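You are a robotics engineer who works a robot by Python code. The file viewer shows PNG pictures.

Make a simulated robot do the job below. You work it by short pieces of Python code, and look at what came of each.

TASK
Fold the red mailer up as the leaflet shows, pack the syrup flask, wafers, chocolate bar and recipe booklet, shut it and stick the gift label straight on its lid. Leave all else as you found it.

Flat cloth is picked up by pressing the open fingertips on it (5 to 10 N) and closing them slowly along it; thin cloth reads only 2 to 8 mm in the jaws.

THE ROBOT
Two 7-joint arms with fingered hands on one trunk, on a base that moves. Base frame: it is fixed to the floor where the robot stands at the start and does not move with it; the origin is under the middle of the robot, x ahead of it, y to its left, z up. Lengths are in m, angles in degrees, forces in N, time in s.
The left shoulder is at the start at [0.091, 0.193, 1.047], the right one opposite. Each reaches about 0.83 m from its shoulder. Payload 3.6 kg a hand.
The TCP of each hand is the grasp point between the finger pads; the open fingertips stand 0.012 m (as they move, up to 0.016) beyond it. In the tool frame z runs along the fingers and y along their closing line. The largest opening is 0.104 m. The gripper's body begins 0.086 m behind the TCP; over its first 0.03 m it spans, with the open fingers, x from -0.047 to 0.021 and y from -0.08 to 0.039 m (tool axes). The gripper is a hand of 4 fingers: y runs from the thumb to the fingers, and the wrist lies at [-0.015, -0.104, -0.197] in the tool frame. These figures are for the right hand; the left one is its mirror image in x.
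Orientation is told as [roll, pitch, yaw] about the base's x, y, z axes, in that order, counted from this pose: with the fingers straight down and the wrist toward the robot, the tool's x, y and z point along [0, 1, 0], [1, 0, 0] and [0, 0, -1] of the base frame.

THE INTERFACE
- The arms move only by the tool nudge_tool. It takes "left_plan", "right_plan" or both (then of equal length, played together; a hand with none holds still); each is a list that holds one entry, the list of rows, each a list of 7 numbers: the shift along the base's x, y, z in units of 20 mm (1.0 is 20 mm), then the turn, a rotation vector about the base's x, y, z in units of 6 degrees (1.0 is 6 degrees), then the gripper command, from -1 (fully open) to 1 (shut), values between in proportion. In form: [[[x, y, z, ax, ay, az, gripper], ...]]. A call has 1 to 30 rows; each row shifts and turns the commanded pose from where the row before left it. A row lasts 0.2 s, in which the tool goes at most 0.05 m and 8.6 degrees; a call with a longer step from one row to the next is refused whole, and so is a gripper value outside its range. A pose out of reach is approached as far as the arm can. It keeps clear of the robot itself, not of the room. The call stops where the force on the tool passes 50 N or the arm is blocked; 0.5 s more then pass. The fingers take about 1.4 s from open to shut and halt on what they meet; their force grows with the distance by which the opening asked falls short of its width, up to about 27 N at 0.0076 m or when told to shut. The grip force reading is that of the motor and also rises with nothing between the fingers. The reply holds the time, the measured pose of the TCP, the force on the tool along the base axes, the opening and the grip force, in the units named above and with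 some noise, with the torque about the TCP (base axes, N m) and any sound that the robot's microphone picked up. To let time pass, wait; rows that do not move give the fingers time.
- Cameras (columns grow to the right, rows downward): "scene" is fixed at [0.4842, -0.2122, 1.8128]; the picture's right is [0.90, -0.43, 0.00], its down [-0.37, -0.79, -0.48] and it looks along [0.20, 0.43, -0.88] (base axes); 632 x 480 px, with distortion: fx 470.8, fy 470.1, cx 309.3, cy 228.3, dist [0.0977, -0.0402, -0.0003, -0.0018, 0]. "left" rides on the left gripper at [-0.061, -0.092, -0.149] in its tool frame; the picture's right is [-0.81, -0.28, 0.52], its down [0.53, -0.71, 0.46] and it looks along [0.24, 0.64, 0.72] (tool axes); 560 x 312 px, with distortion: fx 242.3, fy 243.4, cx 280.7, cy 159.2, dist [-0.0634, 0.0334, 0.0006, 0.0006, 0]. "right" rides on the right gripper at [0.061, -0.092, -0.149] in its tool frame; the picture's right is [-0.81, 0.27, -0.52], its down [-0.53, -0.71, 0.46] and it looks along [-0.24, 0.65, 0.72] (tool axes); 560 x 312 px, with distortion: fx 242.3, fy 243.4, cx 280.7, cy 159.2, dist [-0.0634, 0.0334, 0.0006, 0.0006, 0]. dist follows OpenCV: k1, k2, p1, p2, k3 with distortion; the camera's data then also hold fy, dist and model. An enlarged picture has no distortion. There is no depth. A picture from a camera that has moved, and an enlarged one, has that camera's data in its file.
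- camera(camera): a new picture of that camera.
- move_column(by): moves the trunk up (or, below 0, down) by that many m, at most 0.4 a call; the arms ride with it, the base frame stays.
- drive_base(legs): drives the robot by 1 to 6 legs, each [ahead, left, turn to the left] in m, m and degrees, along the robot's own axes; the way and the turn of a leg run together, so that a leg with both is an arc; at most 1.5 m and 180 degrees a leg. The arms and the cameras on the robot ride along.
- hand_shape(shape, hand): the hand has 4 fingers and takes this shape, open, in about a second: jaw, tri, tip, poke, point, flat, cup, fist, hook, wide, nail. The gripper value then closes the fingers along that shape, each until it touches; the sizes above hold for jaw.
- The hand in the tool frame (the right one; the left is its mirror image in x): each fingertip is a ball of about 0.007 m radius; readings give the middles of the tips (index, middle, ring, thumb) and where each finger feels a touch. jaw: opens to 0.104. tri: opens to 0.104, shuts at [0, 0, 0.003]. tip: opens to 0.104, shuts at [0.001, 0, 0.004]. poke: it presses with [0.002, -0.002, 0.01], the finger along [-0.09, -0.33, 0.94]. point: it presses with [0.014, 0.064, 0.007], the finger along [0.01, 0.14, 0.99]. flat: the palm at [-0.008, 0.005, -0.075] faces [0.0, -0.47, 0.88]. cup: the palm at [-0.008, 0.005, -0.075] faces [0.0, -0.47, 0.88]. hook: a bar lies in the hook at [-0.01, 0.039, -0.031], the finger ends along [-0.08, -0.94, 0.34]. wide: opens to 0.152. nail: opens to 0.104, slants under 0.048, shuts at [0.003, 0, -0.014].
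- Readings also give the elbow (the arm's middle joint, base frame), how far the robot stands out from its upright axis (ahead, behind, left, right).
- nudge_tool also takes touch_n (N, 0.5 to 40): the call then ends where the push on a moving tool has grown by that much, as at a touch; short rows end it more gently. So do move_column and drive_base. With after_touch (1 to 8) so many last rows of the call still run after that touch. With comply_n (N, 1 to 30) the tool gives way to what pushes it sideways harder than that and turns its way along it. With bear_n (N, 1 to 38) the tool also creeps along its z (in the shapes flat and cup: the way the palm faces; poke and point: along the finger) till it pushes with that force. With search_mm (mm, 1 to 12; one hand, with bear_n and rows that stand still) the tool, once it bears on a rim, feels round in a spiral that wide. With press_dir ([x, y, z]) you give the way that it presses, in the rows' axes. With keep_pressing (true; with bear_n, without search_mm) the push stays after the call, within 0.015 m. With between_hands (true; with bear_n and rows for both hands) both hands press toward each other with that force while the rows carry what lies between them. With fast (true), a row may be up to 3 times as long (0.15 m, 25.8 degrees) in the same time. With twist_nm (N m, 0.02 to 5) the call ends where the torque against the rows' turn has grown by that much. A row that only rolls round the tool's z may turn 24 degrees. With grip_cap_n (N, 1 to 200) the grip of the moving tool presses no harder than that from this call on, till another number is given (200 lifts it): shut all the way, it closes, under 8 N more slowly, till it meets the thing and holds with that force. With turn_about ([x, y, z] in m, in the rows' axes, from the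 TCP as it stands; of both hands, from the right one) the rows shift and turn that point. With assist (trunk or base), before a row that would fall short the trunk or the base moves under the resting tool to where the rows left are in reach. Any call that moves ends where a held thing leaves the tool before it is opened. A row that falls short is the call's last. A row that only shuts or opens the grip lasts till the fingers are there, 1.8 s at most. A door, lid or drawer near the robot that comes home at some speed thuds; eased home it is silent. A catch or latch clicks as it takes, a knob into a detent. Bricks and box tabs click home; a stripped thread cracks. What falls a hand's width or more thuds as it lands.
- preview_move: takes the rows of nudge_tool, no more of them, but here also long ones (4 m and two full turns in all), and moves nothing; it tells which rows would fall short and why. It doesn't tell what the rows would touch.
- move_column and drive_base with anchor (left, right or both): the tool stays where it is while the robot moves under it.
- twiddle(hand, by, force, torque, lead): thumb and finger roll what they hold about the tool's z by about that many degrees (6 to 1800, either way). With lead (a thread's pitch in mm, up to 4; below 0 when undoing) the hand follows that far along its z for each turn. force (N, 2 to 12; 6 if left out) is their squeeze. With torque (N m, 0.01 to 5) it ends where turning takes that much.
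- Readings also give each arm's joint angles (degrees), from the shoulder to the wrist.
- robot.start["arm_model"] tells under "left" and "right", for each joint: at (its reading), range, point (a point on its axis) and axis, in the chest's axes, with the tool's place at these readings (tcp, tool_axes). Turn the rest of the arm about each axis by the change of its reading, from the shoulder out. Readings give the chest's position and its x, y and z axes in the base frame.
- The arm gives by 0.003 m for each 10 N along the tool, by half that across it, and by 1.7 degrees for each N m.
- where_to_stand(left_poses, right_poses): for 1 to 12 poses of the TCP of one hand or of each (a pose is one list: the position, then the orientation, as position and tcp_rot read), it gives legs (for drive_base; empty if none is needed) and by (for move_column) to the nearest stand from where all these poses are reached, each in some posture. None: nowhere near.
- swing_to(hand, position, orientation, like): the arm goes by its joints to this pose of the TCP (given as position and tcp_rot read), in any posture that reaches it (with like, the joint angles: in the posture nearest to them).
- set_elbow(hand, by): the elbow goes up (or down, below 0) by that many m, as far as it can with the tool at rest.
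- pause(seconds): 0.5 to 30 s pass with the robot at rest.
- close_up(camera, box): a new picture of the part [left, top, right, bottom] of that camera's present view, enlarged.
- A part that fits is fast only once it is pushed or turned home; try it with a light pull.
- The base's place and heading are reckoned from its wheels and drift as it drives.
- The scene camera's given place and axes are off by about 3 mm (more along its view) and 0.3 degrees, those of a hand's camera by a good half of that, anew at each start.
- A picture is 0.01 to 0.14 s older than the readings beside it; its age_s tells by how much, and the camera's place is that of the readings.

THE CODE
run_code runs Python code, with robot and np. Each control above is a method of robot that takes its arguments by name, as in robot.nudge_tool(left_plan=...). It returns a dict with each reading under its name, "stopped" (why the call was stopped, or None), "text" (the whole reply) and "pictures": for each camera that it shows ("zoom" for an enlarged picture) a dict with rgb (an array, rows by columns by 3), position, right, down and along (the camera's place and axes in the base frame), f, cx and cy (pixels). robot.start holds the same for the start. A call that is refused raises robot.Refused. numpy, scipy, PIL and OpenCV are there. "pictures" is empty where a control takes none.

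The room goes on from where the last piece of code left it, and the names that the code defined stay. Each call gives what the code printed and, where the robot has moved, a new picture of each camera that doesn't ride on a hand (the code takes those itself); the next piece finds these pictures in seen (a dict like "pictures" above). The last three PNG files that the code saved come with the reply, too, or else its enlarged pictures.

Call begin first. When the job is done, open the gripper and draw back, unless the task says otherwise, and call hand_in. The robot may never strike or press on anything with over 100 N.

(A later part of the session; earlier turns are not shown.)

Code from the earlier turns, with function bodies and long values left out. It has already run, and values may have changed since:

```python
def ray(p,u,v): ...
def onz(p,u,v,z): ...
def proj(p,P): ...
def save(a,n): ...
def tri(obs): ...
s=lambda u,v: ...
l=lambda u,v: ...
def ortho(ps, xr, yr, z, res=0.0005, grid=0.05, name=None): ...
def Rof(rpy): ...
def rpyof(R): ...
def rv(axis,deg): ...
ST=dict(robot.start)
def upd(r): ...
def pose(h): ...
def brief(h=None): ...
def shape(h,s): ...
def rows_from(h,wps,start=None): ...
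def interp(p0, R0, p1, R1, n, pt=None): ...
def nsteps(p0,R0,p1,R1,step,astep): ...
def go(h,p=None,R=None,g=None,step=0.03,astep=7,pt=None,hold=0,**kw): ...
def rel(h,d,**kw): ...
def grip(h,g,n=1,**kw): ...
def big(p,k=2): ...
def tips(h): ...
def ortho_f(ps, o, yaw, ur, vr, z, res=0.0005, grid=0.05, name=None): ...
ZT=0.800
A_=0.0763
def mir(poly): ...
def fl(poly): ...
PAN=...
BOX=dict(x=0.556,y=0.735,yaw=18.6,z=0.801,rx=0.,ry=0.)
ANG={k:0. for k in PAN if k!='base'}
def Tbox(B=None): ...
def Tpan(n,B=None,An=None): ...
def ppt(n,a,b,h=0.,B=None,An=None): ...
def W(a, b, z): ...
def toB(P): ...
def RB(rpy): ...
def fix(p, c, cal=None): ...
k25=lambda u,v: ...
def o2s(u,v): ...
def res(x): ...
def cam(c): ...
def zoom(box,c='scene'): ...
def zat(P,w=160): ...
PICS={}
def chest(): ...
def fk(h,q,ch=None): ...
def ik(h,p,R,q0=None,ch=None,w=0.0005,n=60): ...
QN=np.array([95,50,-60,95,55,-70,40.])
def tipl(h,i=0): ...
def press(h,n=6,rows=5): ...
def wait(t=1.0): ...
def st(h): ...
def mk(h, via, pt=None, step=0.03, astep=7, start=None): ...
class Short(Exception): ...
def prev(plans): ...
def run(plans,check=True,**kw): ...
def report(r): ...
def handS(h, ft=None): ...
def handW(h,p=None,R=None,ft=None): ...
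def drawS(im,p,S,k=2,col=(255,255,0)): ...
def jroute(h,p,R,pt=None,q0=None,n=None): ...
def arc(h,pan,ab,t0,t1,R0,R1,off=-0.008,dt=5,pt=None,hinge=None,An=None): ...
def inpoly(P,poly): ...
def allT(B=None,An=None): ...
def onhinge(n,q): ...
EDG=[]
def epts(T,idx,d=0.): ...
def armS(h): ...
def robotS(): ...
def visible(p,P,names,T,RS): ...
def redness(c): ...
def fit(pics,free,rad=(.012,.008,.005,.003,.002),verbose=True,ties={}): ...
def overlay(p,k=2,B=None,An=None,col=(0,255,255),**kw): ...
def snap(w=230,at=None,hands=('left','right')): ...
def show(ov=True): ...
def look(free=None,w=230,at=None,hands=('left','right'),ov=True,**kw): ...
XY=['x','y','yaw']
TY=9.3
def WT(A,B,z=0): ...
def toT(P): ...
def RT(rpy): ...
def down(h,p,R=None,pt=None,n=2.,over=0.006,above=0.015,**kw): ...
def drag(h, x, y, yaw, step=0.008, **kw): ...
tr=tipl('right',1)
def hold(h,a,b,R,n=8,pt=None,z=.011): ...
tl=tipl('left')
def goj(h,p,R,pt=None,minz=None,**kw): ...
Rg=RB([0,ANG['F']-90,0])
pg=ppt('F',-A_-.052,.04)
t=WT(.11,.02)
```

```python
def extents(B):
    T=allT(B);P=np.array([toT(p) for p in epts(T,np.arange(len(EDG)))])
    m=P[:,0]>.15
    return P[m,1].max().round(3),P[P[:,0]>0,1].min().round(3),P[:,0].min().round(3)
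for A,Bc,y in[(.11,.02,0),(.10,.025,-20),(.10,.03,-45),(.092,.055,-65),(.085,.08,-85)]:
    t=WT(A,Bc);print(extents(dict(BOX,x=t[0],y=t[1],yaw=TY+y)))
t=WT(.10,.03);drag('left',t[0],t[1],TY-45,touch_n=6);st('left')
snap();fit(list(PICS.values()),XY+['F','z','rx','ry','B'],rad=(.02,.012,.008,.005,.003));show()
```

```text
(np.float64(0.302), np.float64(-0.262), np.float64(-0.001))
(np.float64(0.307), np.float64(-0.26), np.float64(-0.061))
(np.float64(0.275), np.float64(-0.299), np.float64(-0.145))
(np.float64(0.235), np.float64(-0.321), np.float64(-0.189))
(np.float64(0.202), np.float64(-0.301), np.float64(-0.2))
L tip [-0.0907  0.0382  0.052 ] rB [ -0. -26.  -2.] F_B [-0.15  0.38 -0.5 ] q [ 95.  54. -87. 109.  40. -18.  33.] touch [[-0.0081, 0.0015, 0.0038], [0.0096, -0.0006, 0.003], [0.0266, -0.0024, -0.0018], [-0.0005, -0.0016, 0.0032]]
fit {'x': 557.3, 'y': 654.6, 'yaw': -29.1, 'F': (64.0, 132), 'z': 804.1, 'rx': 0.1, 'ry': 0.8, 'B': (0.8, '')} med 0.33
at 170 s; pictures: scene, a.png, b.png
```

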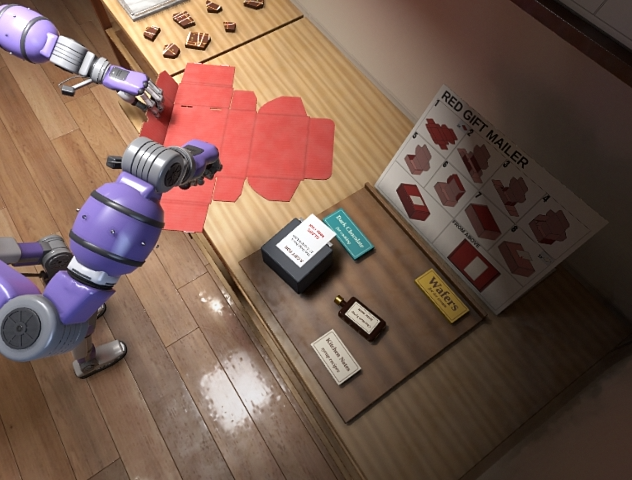

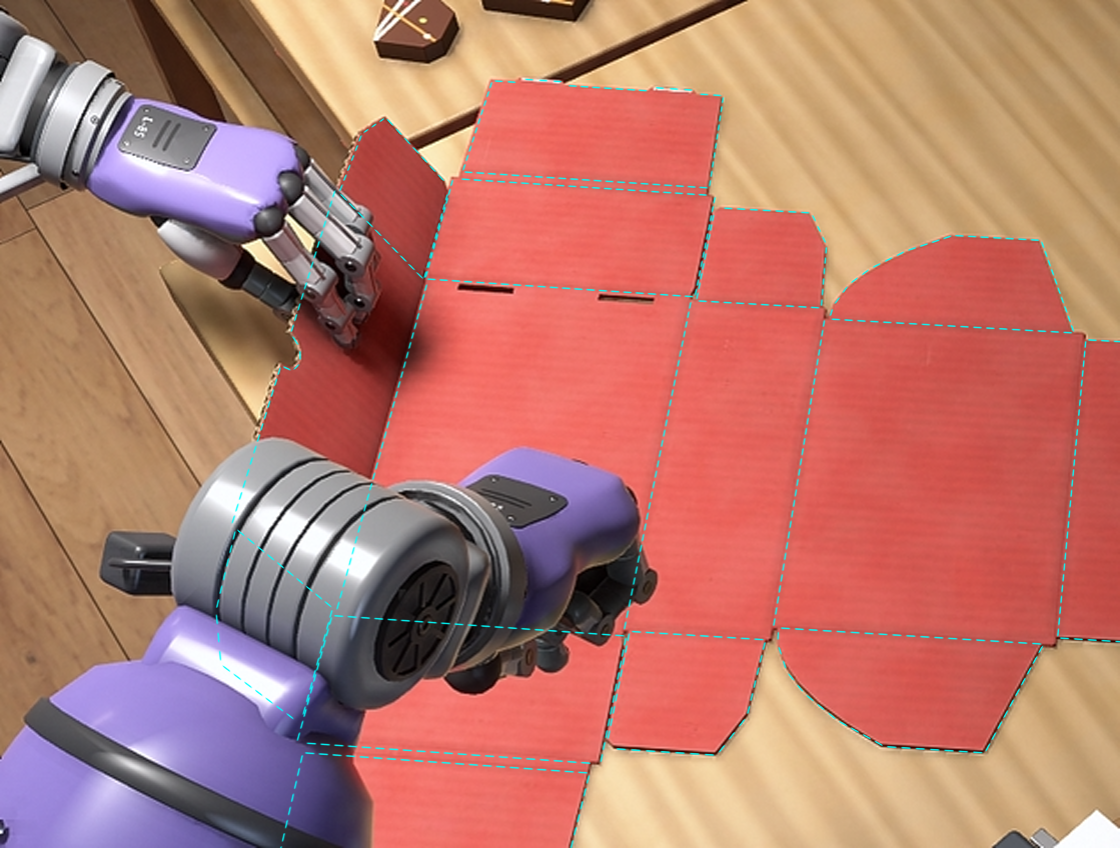

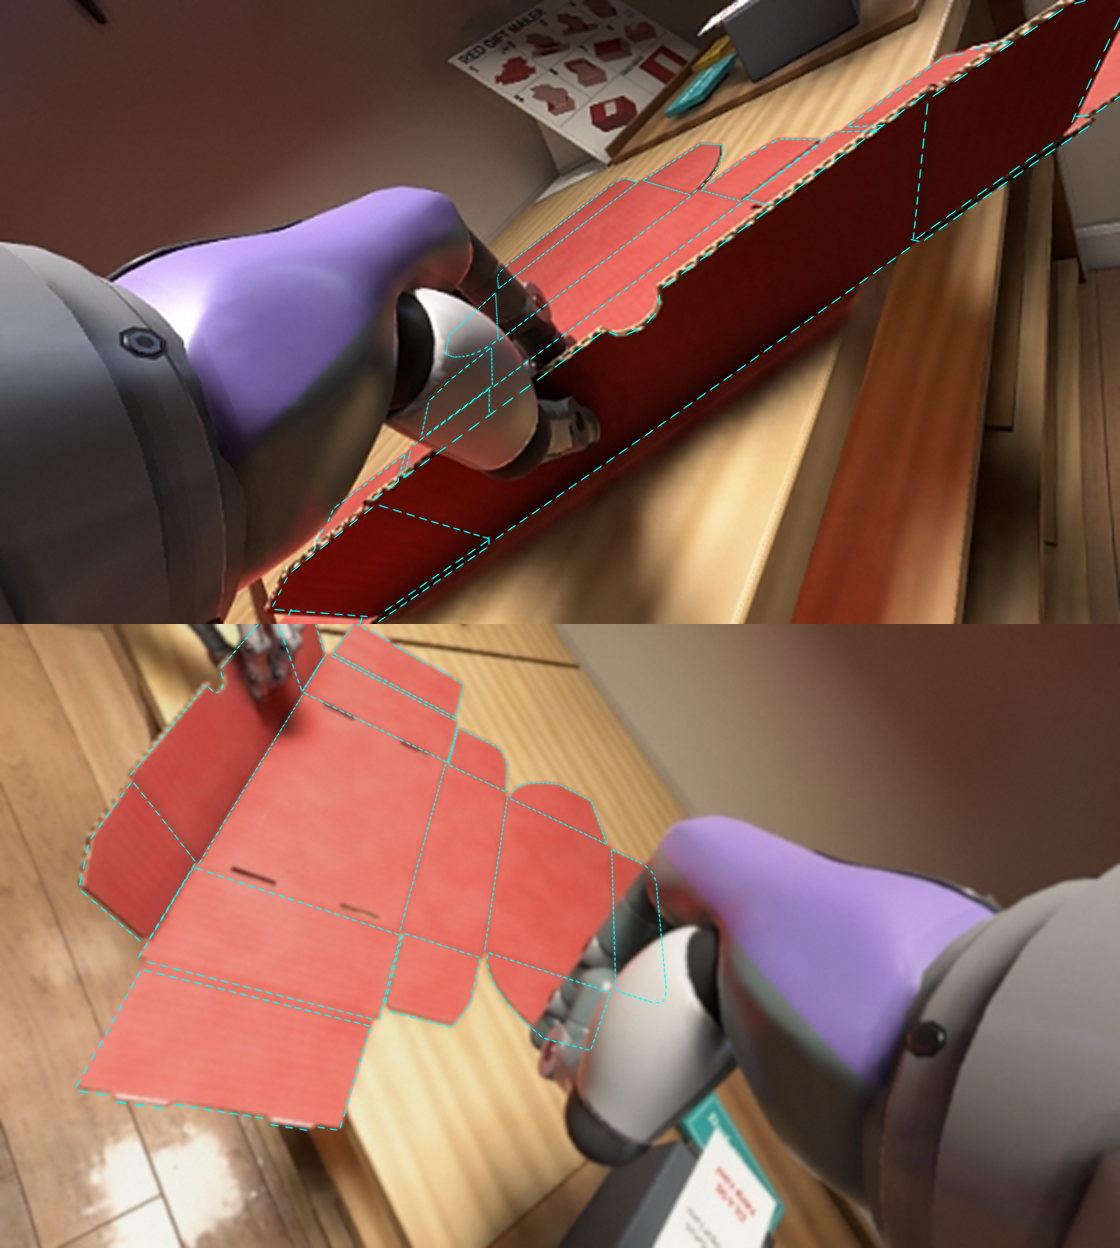

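```python
FREE=XY+['F','z','rx','ry','B']
t=WT(.092,.065);drag('left',t[0],t[1],TY-62,touch_n=6);st('left')
snap();fit(list(PICS.values()),FREE,rad=(.02,.012,.008,.005,.003));print(toT(W(0,0,0)),extents(BOX))
t=WT(.085,.075);drag('left',t[0],t[1],TY-85,touch_n=6);st('left')
snap();fit(list(PICS.values()),FREE,rad=(.02,.012,.008,.005,.003));print(toT(W(0,0,0)),extents(BOX));show()
```

```text
L tip [-0.0924  0.0349  0.0505] rB [ -0. -26.  -9.] F_B [ 1.3   0.39 -0.6 ] q [ 136.   37. -148.   85.   40.   36.   49.] touch [[-0.007, 0.0024, 0.0041], [0.0097, -0.0013, 0.0022], [0.0258, -0.0026, -0.0012], [0.0004, -0.0017, 0.0026]]
fit {'x': 533.5, 'y': 680.5, 'yaw': -51.1, 'F': (62.8, 141), 'z': 802.6, 'rx': 0.0, 'ry': 1.0, 'B': (1.1, '')} med 0.42
[0.0954 0.066  0.    ] (np.float64(0.263), np.float64(-0.303), np.float64(-0.18))
L tip [-0.0926  0.0341  0.0511] rB [ -0. -26. -10.] F_B [0.34 0.53 0.  ] q [ 116.   22. -134.   35.   13.   78.   65.] touch [[-0.0068, 0.0016, 0.0044], [0.0096, -0.0006, 0.003], [0.0257, -0.0026, -0.0025], [0.0, -0.0024, 0.0033]]
fit {'x': 519.4, 'y': 689.2, 'yaw': -76.8, 'F': (62.4, 133), 'z': 802.4, 'rx': -0.1, 'ry': 1.4, 'B': (2.1, '')} med 0.38
[0.0829 0.0768 0.    ] (np.float64(0.196), np.float64(-0.303), np.float64(-0.202))
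at 175 s; pictures: scene, a.png, b.png
```

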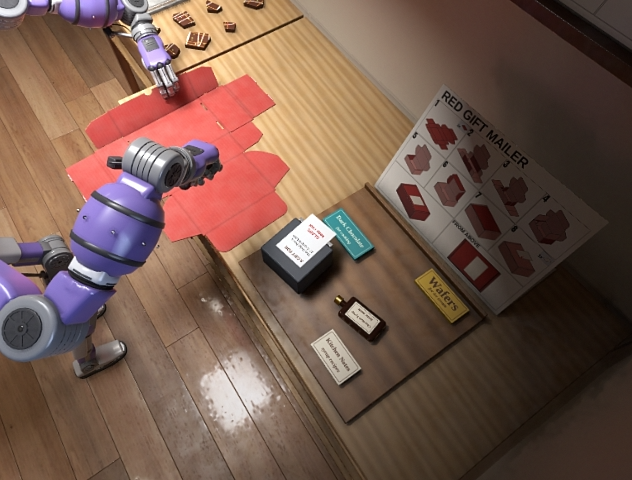

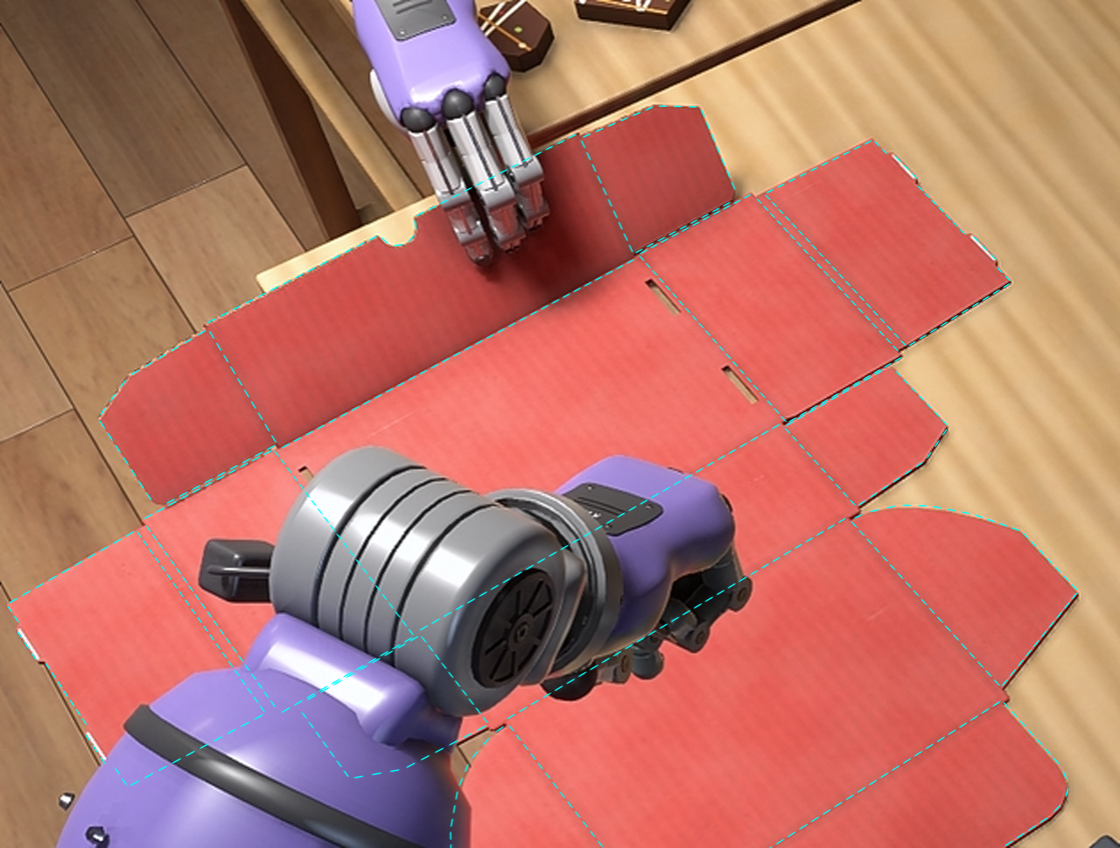

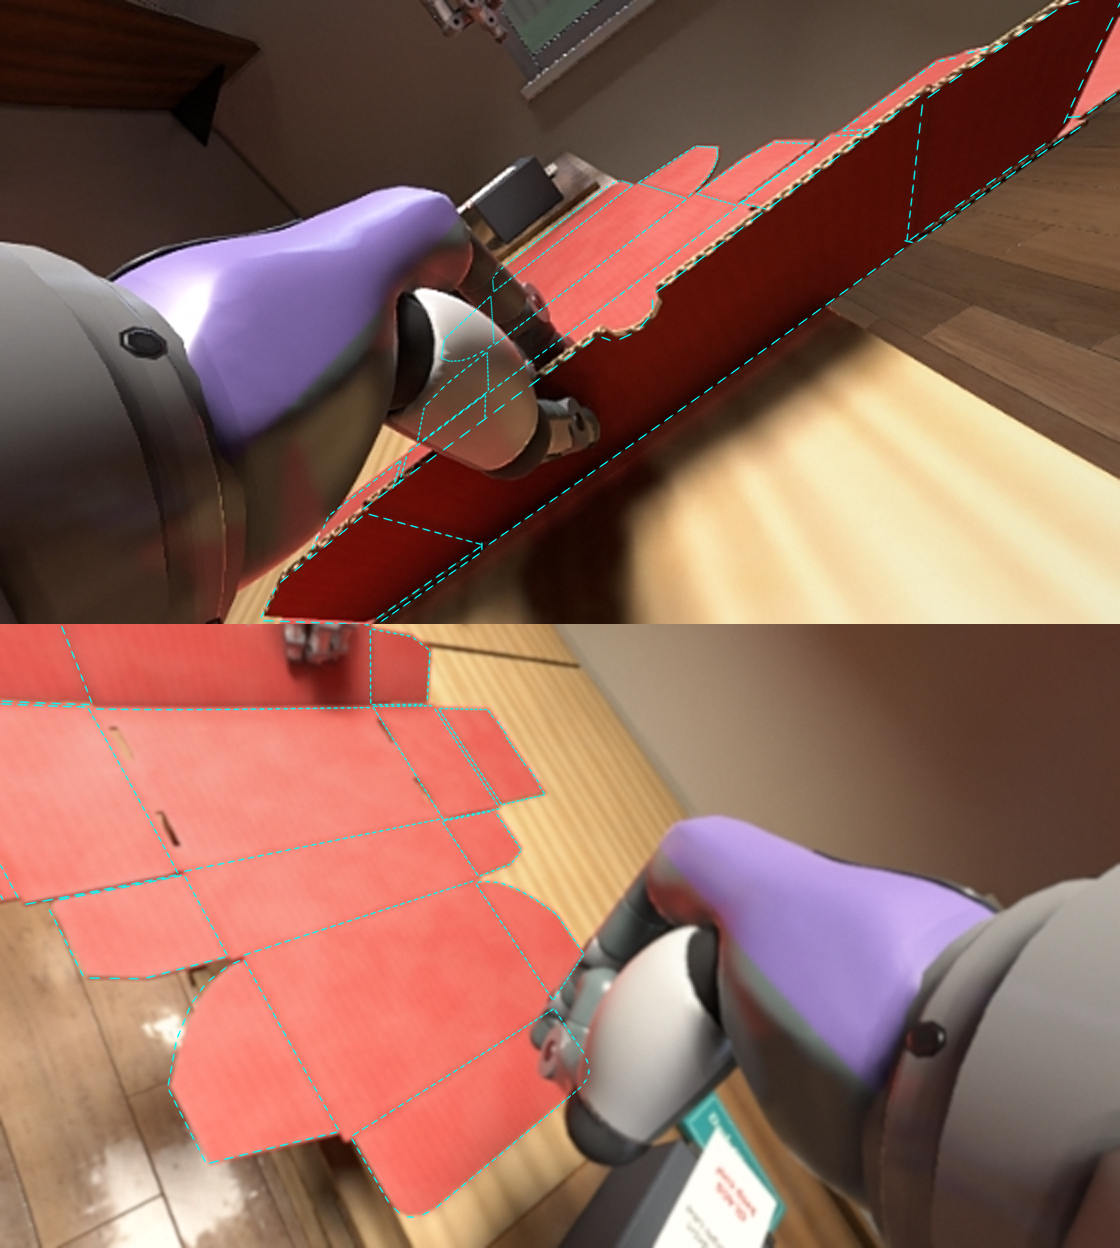

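```python
print(toT(ST['left_elbow']))
rel('left',[0,0,-.003],step=.002);grip('left',-0.2);
p,R=pose('left');go('left',p-R[:,2]*.06+[0,0,.02],step=.015);st('left');print(toT(ST['left_elbow']))
BOX.update(z=.801,rx=0,ry=0);ANG['B']=0
snap();fit(list(PICS.values()),XY+['F']);print(toT(W(0,0,0)))
R=RB([0,-5,15]);p=W(-.02,0,.17)
q,e,a,pts=ik('left',p,R,QN);print(q,e,a,toT(pts[3]))
qa=np.array(ST['left_joint angles'])
for t in np.linspace(0,1,8):
    pp,RR,pts,_=fk('left',qa+(q-qa)*t);print(toT(pp),toT(pts[3]),toT(pts[5]))
```

```text
[-0.1164  0.3579  0.2961]
L tip [-0.0918  0.0339  0.1369] rB [ -0. -26.  -9.] F_B [0.24 0.15 0.  ] q [ 123.   29. -122.   42.    1.   80.   74.] touch None
[-0.1248  0.3908  0.3322]
fit {'x': 519.1, 'y': 688.4, 'yaw': -77.1, 'F': (62.3, 143)} med 0.36
[0.0825 0.076  0.    ]
[104.3363  32.9806 -61.8227  88.6195  90.6037 -69.1337 -21.8478] 1.1102230246251565e-16 1.3249964034530926e-14 [-0.1422  0.4084  0.2735]
[0.1197 0.2023 0.1229] [-0.1264  0.3914  0.3329] [0.1518 0.3811 0.2536]
[0.1902 0.1383 0.1632] [-0.1271  0.3922  0.3237] [0.1467 0.3425 0.2437]
[0.2491 0.1159 0.2026] [-0.1282  0.3935  0.3148] [0.1385 0.3059 0.2443]
[0.2843 0.1187 0.216 ] [-0.1299  0.3954  0.3062] [0.1275 0.2737 0.2544]
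[0.2853 0.1224 0.2016] [-0.1321  0.3978  0.2978] [0.1139 0.2475 0.2727]
[0.2472 0.1141 0.1768] [-0.1349  0.4008  0.2896] [0.0977 0.2287 0.2974]
[0.1746 0.0993 0.1628] [-0.1382  0.4044  0.2815] [0.0787 0.2181 0.3264]
[0.0813 0.096  0.17  ] [-0.1422  0.4084  0.2735] [0.0568 0.2157 0.3575]
at 179 s; pictures: scene, 253_zoom.png
```

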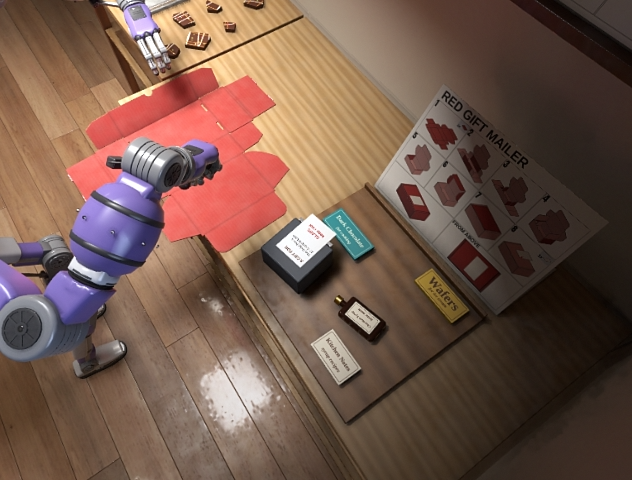

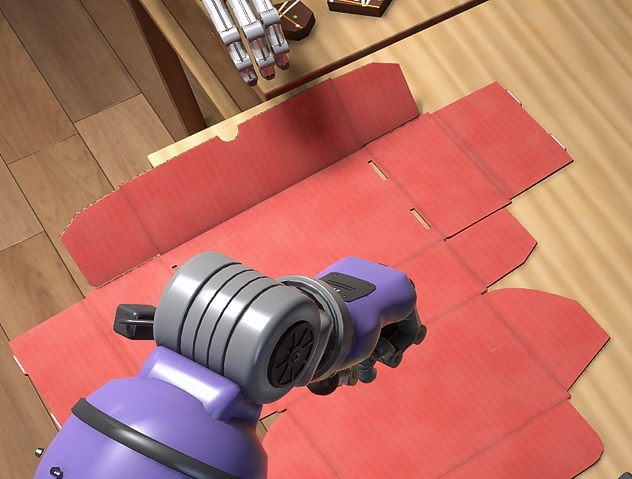

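```python
rel('left',[0,0,.04])
def swing(h,p,R,q0=None,pt=None):
    p=np.array(p,float)-(R@pt if pt is not None else 0)
    q,e,a,_=ik(h,p,R,QN if q0 is None else q0)
    if e>.003: raise Short(f'ik {e} {q}')
    r=upd(robot.swing_to(hand=h,position=p.tolist(),orientation=rpyof(R).tolist(),like=q.round(1).tolist()));report(r);return r
swing('left',p+[0,0,.02],R);shape('left','poke');shape('right','point');wait(1);st('left')
_hs=handS
def handS(h,ft=None):
    S=_hs(h,ft).copy();S[:15,1]+=.004;S[:15,2]-=.003;S[:15,3]=.02;return S
def segd(P,poly):
    poly=np.array(poly);a=poly;b=np.roll(poly,-1,0);d=b-a
    t=np.clip(((P[:,None]-a)*d).sum(-1)/(d*d).sum(-1),0,1);return np.linalg.norm(P[:,None]-a-t[...,None]*d,axis=-1).min(1)
def pand(S,T,names=None):
    out={}
    for n in names or PAN:
        q=(S[:,:3]-T[n][:3,3])@T[n][:3,:3];d2=np.where(inpoly(q[:,:2],PAN[n][3]),0,segd(q[:,:2],PAN[n][3]))
        out[n]=np.hypot(d2,q[:,2])-S[:,3]-.001
    return out
OBST={'table':((.004,.66),(-1.0,.28),(-.8,0)),'table2':((.135,.66),(.29,1.2),(-.8,0)),'choc':((.165,.6),(.32,.8),(0,.03)),'board':((.03,.42),(-.77,-.338),(0,.017)),'disp':((.075,.22),(-.49,-.35),(0,.095)),'leaflet':((.42,.66),(-.8,-.34),(0,.32))}
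def obsd(S):
    Q=np.array([toT(s) for s in S[:,:3]]);out={}
    for n,bx in OBST.items():
        bx=np.array(bx);d=np.maximum(bx[:,0]-Q,Q-bx[:,1]);out[n]=np.linalg.norm(np.maximum(d,0),axis=1)+np.minimum(d.max(1),0)-S[:,3]
    return out
PARTS=['palm']*15+['flange','wrist','cam','cam']+['i']*7+['itip']*3+['m']*7+['mtip']*3+['r']*7+['rtip']*3+['th']*7+['ttip']*3+['thb']
def clear(h,p=None,R=None,An=None,B=None,skip=('itip',),ft=None,n=3,other=True):
    S=handW(h,p,R,ft);d=pand(S,allT(B,An));d.update(obsd(S));keep=np.array([x not in skip for x in PARTS])
    if other:
        O=handW('left' if h=='right' else 'right');d['hand']=(np.linalg.norm(S[:,None,:3]-O[None,:,:3],axis=-1)-O[None,:,3]).min(1)-S[:,3]
    L=sorted((float(np.where(keep,v,9).min()),k,PARTS[int(np.where(keep,v,9).argmin())]) for k,v in d.items())
    return ' '.join(f'{k}/{pt}:{v*1000:.0f}' for v,k,pt in L[:n])
tl=tipl('left');tr=tipl('right');print(tl,tr,len(PARTS),len(handS('left')))
RH=RB([0,-5,10]);ph=W(-.015,-.01,.011)-RH@tl
for b in (0,90,110,122): print(b,clear('left',ph,RH,dict(ANG,B=b,lid=3),other=False))
print(ik('left',ph,RH)[:3])
for th,R in((-3,RT([0,-65,15])),(20,RT([0,-60,20])),(45,RT([0,-55,25])),(75,RT([0,-50,30]))):
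    An=dict(ANG,B=th);p=ppt('WR',.2,-.145,-.008,An=An)-R@tr
    print(th,clear('right',p,R,An,other=False),ik('right',p,R)[:2])
for th,R in((40,RT([0,-60,30])),(60,RT([0,-50,40])),(90,RT([0,-45,45])),(122,RT([0,-40,50]))):
    An=dict(ANG,B=th);p=ppt('B',.145,-.09,-.008,An=An)-R@tr
    print(th,clear('right',p,R,An,other=False),ik('right',p,R)[:2])
```

```text
Traceback (most recent call last):
  File "code34", line 7, in <module>
    swing('left',p+[0,0,.02],R);shape('left','poke');shape('right','point');wait(1);st('left')
    ~~~~~^^^^^^^^^^^^^^^^^^^^^^
  File "code34", line 6, in swing
    r=upd(robot.swing_to(hand=h,position=p.tolist(),orientation=rpyof(R).tolist(),like=q.round(1).tolist()));report(r);return r
          ~~~~~~~~~~~~~~^^^^^^^^^^^^^^^^^^^^^^^^^^^^^^^^^^^^^^^^^^^^^^^^^^^^^^^^^^^^^^^^^^^^^^^^^^^^^^^^^^^
Refused: it found no way there; nothing moved
at 180 s; pictures: scene
```

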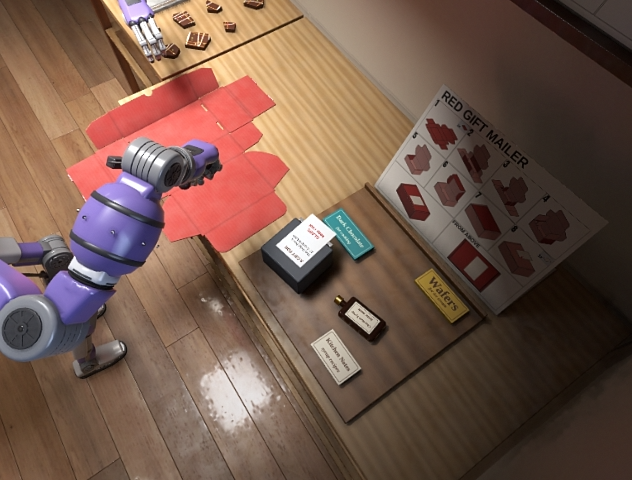

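```python
def swingq(h,q):
    p,R,_,_=fk(h,q)
    r=upd(robot.swing_to(hand=h,position=p.tolist(),orientation=rpyof(R).tolist(),like=np.round(q,1).tolist()));report(r);print(np.round(ST[h+'_joint angles']),toT(pose(h)[0]));return r
qa=np.array(ST['left_joint angles']);q,_,_,_=ik('left',W(-.02,0,.19),RB([0,-5,15]),QN)
for t in(.35,.7,1): swingq('left',qa+(q-qa)*t)
shape('left','poke');shape('right','point');wait(1);st('left')
```

```text
[118.  31. -99.  59.  29.  28.  45.] [0.2683 0.1125 0.2577]
[112.  32. -77.  75.  64. -26.   8.] [0.2574 0.1156 0.2188]
[105.  32. -59.  88.  90. -72. -21.] [0.0809 0.0956 0.1927]
L tip [-0.0187 -0.0026  0.1895] rB [-0. -5. 15.] F_B [-0.05  0.22  0.2 ] q [105.  32. -59.  88.  90. -72. -21.] touch None
at 190 s; pictures: scene
```

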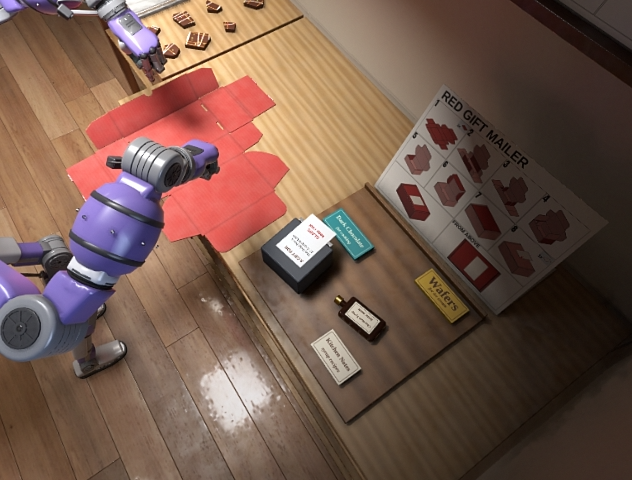

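```python
_hs=handS
def handS(h,ft=None):
    S=_hs(h,ft).copy();S[:15,1]+=.004;S[:15,2]-=.003;S[:15,3]=.02;return S
def segd(P,poly):
    poly=np.array(poly);a=poly;b=np.roll(poly,-1,0);d=b-a
    t=np.clip(((P[:,None]-a)*d).sum(-1)/(d*d).sum(-1),0,1);return np.linalg.norm(P[:,None]-a-t[...,None]*d,axis=-1).min(1)
def pand(S,T,names=None):
    out={}
    for n in names or PAN:
        q=(S[:,:3]-T[n][:3,3])@T[n][:3,:3];d2=np.where(inpoly(q[:,:2],PAN[n][3]),0,segd(q[:,:2],PAN[n][3]))
        out[n]=np.hypot(d2,q[:,2])-S[:,3]-.001
    return out
OBST={'table':((.004,.66),(-1.0,.28),(-.8,0)),'table2':((.135,.66),(.29,1.2),(-.8,0)),'choc':((.165,.6),(.32,.8),(0,.03)),'board':((.03,.42),(-.77,-.338),(0,.017)),'disp':((.075,.22),(-.49,-.35),(0,.095)),'leaflet':((.42,.66),(-.8,-.34),(0,.32))}
def obsd(S):
    Q=np.array([toT(s) for s in S[:,:3]]);out={}
    for n,bx in OBST.items():
        bx=np.array(bx);d=np.maximum(bx[:,0]-Q,Q-bx[:,1]);out[n]=np.linalg.norm(np.maximum(d,0),axis=1)+np.minimum(d.max(1),0)-S[:,3]
    return out
PARTS=['palm']*15+['flange','wrist','cam','cam']+['i']*7+['itip']*3+['m']*7+['mtip']*3+['r']*7+['rtip']*3+['th']*7+['ttip']*3+['thb']
def clear(h,p=None,R=None,An=None,B=None,skip=('itip',),ft=None,n=3,other=True):
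    S=handW(h,p,R,ft);d=pand(S,allT(B,An));d.update(obsd(S));keep=np.array([x not in skip for x in PARTS])
    if other is not False:
        O=handW('left' if h=='right' else 'right') if other is True else other;d['hand']=(np.linalg.norm(S[:,None,:3]-O[None,:,:3],axis=-1)-O[None,:,3]).min(1)-S[:,3]
    L=sorted((float(np.where(keep,v,9).min()),k,PARTS[int(np.where(keep,v,9).argmin())]) for k,v in d.items())
    return ' '.join(f'{k}/{pt}:{v*1000:.0f}' for v,k,pt in L[:n])
def iks(h,p,R):
    q,e,a,_=ik(h,p,R);return (np.round(q).astype(int).tolist(),round(e*1000))
tl=tipl('left');tr=tipl('right');print(tl,tr,len(PARTS),len(handS('left')))
RH=RB([0,-5,10]);ph=W(-.015,-.01,.011)-RH@tl;OH=handW('left',ph,RH)
for b in (0,90,110,122): print(b,clear('left',ph,RH,dict(ANG,B=b,lid=3),other=False))
print(iks('left',ph,RH))
for th,R in((-3,RT([0,-65,15])),(20,RT([0,-60,20])),(45,RT([0,-55,25])),(75,RT([0,-50,30]))):
    An=dict(ANG,B=th);p=ppt('WR',.2,-.145,-.008,An=An)-R@tr
    print(th,clear('right',p,R,An,other=OH),iks('right',p,R))
for th,R in((40,RT([0,-60,30])),(60,RT([0,-50,40])),(90,RT([0,-45,45])),(122,RT([0,-40,50]))):
    An=dict(ANG,B=th);p=ppt('B',.145,-.09,-.008,An=An)-R@tr
    print(th,clear('right',p,R,An,other=OH),iks('right',p,R))
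```

```text
[-0.0022  0.0004  0.0034] [0.0134 0.0635 0.0002] 60 60
0 base/i:21 F/th:21 table/i:23
90 base/i:21 F/th:21 table/i:23
110 lid/palm:21 base/i:21 F/th:21
122 lid/palm:-4 tuck/wrist:15 B/i:18
([88, 30, -63, 81, 86, -59, -39], 0)
-3 WR/i:-6 BR/i:49 lid/i:54 ([83, 46, -144, 94, 104, 104, -31], 0)
20 WR/i:-6 BR/ttip:53 lid/i:53 ([61, 69, -102, 110, 85, 71, -35], 0)
45 WR/i:-1 BR/ttip:51 lid/i:52 ([116, 77, -146, 132, 90, 74, -45], 110)
75 WR/i:7 BR/ttip:48 lid/i:52 ([75, 80, -102, 136, -77, -47, 127], 0)
40 WR/i:1 lid/i:2 B/i:2 ([35, 58, -56, 105, 66, 41, -23], 0)
60 WR/i:6 lid/i:6 B/i:8 ([45, 68, -61, 112, 67, 26, -16], 0)
90 lid/i:15 WR/i:15 B/i:15 ([40, 64, -47, 117, 58, 9, -9], 0)
122 B/i:21 BR/ttip:22 lid/i:22 ([48, 62, -53, 118, 49, -1, 2], 0)
at 190 s; pictures: none, as the robot has not moved
```

```python
hold('left',-.012,-.02,RB([0,-8,10]),n=8)
R=RT([0,-55,20]);tgt=ppt('WR',.2,-.145,-.008)
print(toT(tgt))
w=jroute('right',WT(-.11,-.16,.03),R,tr)
for a,b,_ in w[::2]: print(toT(a+b@tr),clear('right',a,b,skip=()))
print(prev({'right':w}))
```

```text
STOPPED: stopped in row 9 (left hand): the force on the tool changed by as much as was asked; the commanded p
L tip [-0.0142 -0.0189  0.0091] rB [ 0. -8. 10.] F_B [-0.53 -1.42  8.7 ] q [ 85.  32. -62.  84.  88. -56. -40.] touch [[-0.0048, 0.0035, 0.0105], None, None, None]
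[-0.0497 -0.1326 -0.007 ]
[ 0.0881 -0.1884  0.1965] disp/r:149 lid/itip:187 table/itip:189
[ 0.1031 -0.1646  0.1514] disp/r:132 lid/itip:142 table/itip:144
[ 0.1037 -0.1439  0.1098] lid/itip:100 table/itip:102 tuck/r:112
[ 0.0908 -0.1276  0.0741] lid/itip:65 table/itip:67 WR/th:73
[ 0.0659 -0.117   0.0464] WR/th:31 lid/m:33 table/m:35
[ 0.0312 -0.1139  0.0279] WR/th:1 lid/m:8 table/m:10
[-0.011  -0.1196  0.0193] WR/th:-9 lid/itip:10 table/itip:17
[-0.0586 -0.1349  0.0202] WR/r:-2 lid/itip:42 BR/itip:48
[-0.11 -0.16  0.03] WR/itip:34 BR/itip:83 lid/itip:95
[]
at 196 s; pictures: scene
```

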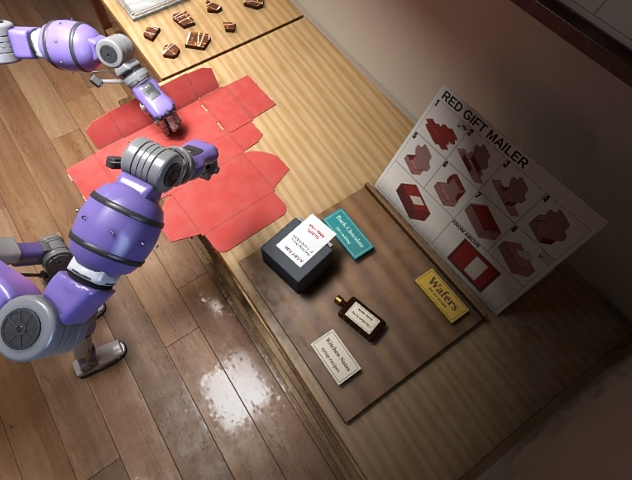

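```python
def minclear(h,w,skip=(),An=None,ign=()):
    T=allT(None,An);O=handW('left' if h=='right' else 'right');keep=np.array([x not in skip for x in PARTS]);best=(9,)
    for i,(p,R,_) in enumerate(w):
        S=handW(h,p,R);d=pand(S,T);d.update(obsd(S));d['hand']=(np.linalg.norm(S[:,None,:3]-O[None,:,:3],axis=-1)-O[None,:,3]).min(1)-S[:,3]
        for k,v in d.items():
            if k in ign: continue
            v=np.where(keep,v,9)
            if v.min()<best[0]: best=(round(float(v.min()),4),k,PARTS[v.argmin()],i,len(w))
    return best
def safe(h,via,pt=None,m=0.006,skip=(),ign=(),step=.03,astep=7,**kw):
    wf=mk(h,via,pt,.008,3);c=minclear(h,wf,skip,ign=ign)
    if c[0]<m: raise Short(f'clearance {c}')
    return run({h:mk(h,via,pt,step,astep)},**kw)
safe('right',[(WT(-.03,-.22,.12),RT([0,-30,40])),(WT(-.09,-.18,.05),RT([0,-50,30])),(WT(-.11,-.15,-.025),RT([0,-55,25]))],tr);st('right')
snap();fit(list(PICS.values()),XY+['F'])
go('right',ppt('WR',.2,-.15,-.022),pt=tr,step=.008,touch_n=2);st('right')
run({'right':arc('right','WR',(.2,-.145),-6,30,RT([0,-55,25]),RT([0,-55,28]),hinge='B',dt=3)},touch_n=6);wait(1);st('right');st('left')
ANG.update(B=25,lid=8,WR=10);look(XY+['B','lid','WR','F'],w=280,rad=(.02,.012,.008,.005,.003))
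```

```text
R tip [ 0.211  -0.2058 -0.0228] rB [ -0. -55. 111.] F_B [-0.6  -0.38 -0.4 ] q [  -5.    5.   25.  102.  126.  -52. -115.] touch None
fit {'x': 519.9, 'y': 688.1, 'yaw': -77.3, 'F': (61.5, 73)} med 0.38
R tip [ 0.2017 -0.1484 -0.0234] rB [ -0. -55. 112.] F_B [ 1.24 -1.3  -0.5 ] q [   2.    9.   18.   99.  126.  -44. -114.] touch None
R tip [ 0.1873 -0.1466  0.0549] rB [ -1. -55. 115.] F_B [ 0.04 -0.73 -3.1 ] q [  -3.   20.   14.  116.  125.  -32. -102.] touch [[0.0154, 0.0687, -0.002], None, None, None]
L tip [-0.0214 -0.0214  0.0132] rB [ 0. -8. 10.] F_B [2.31 0.71 8.2 ] q [ 85.  32. -62.  84.  87. -56. -40.] touch [[-0.0075, -0.0067, 0.0075], None, None, None]
fit {'x': 516.5, 'y': 695.4, 'yaw': -76.3, 'B': (20.9, ''), 'lid': (12.5, ''), 'WR': (7.7, 28), 'F': (62.5, 83)} med 0.59
at 207 s; pictures: scene, a.png, b.png
```

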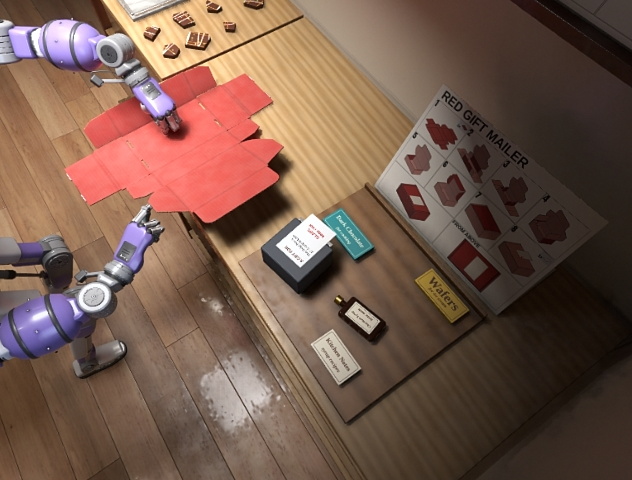

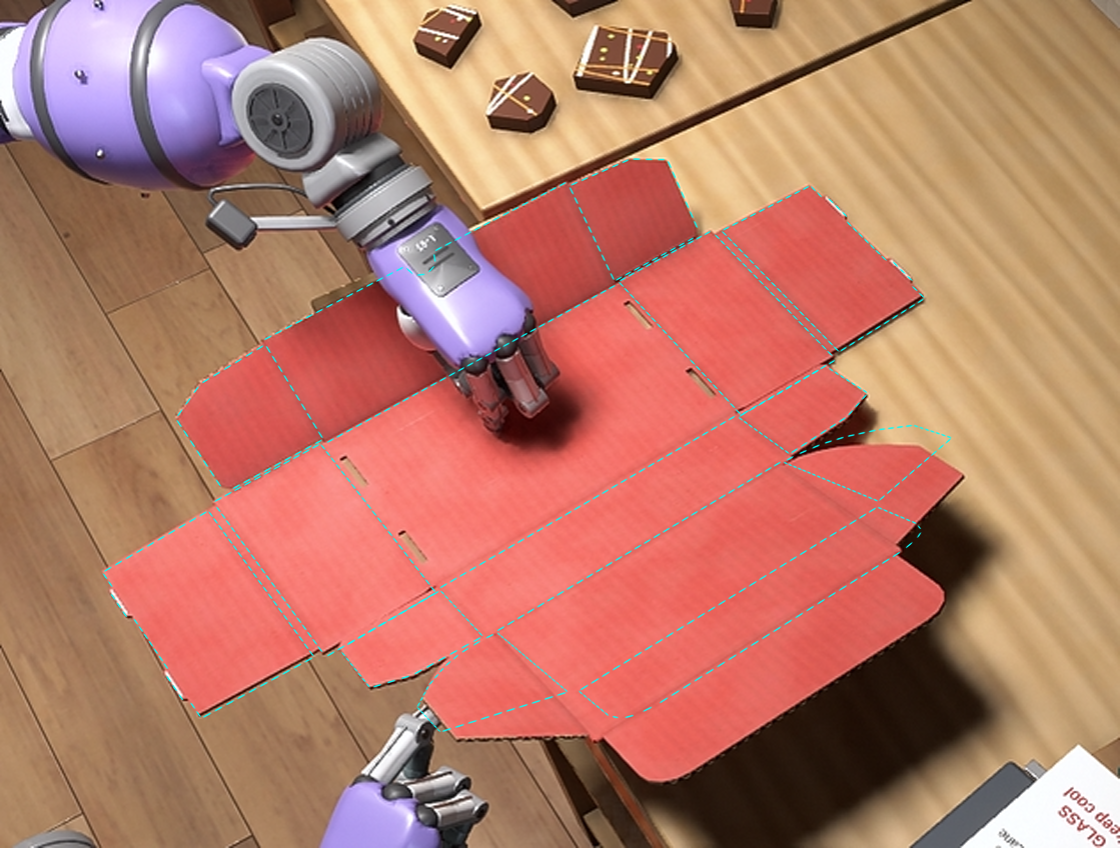

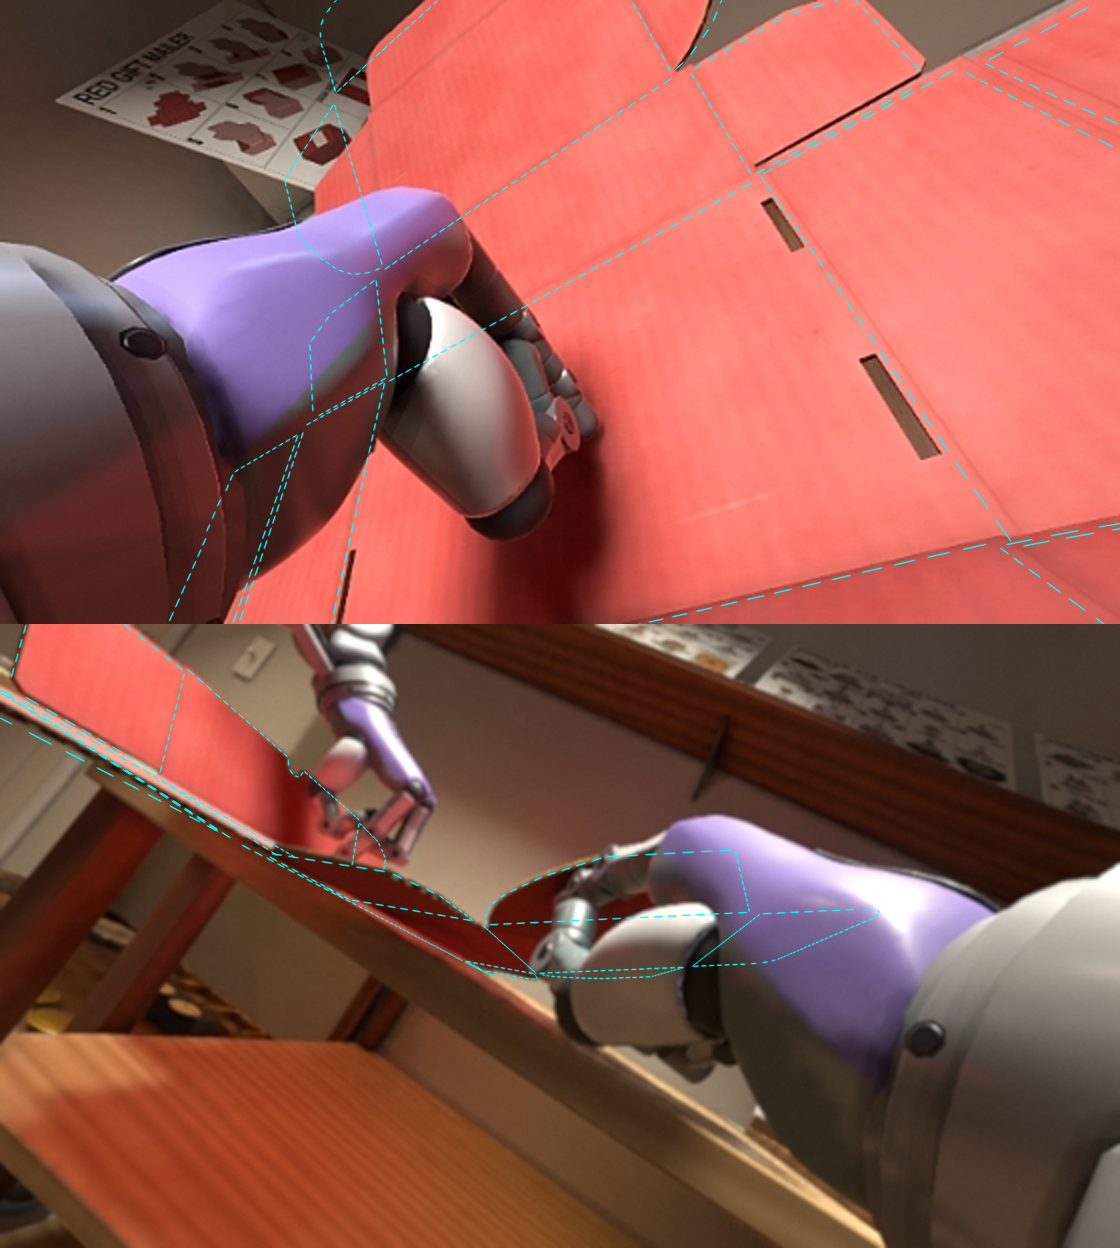

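```python
ANG.update(B=24,lid=3,WR=15);TILT=XY+['z','rx','ry']
fit(list(PICS.values()),TILT+['B','lid','WR','F','tuck'],rad=(.03,.02,.012,.008,.005,.003));show();print(ST['left_fingertips'],toT(ST['right_elbow']))
```

```text
fit {'x': 516.3, 'y': 694.4, 'yaw': -76.5, 'z': 803.9, 'rx': 0.0, 'ry': -0.9, 'B': (17.1, ''), 'lid': (3.5, ''), 'WR': (24.9, 40), 'F': (62.3, 81), 'tuck': (0.8, 58)} med 0.29
[[-0.004, -0.0088, -0.0008], [0.0091, -0.0046, -0.0466], [0.0245, -0.0078, -0.0538], [-0.0061, -0.0024, -0.0416]] [-0.5516 -0.2397  0.0816]
at 207 s; pictures: a.png, b.png
```

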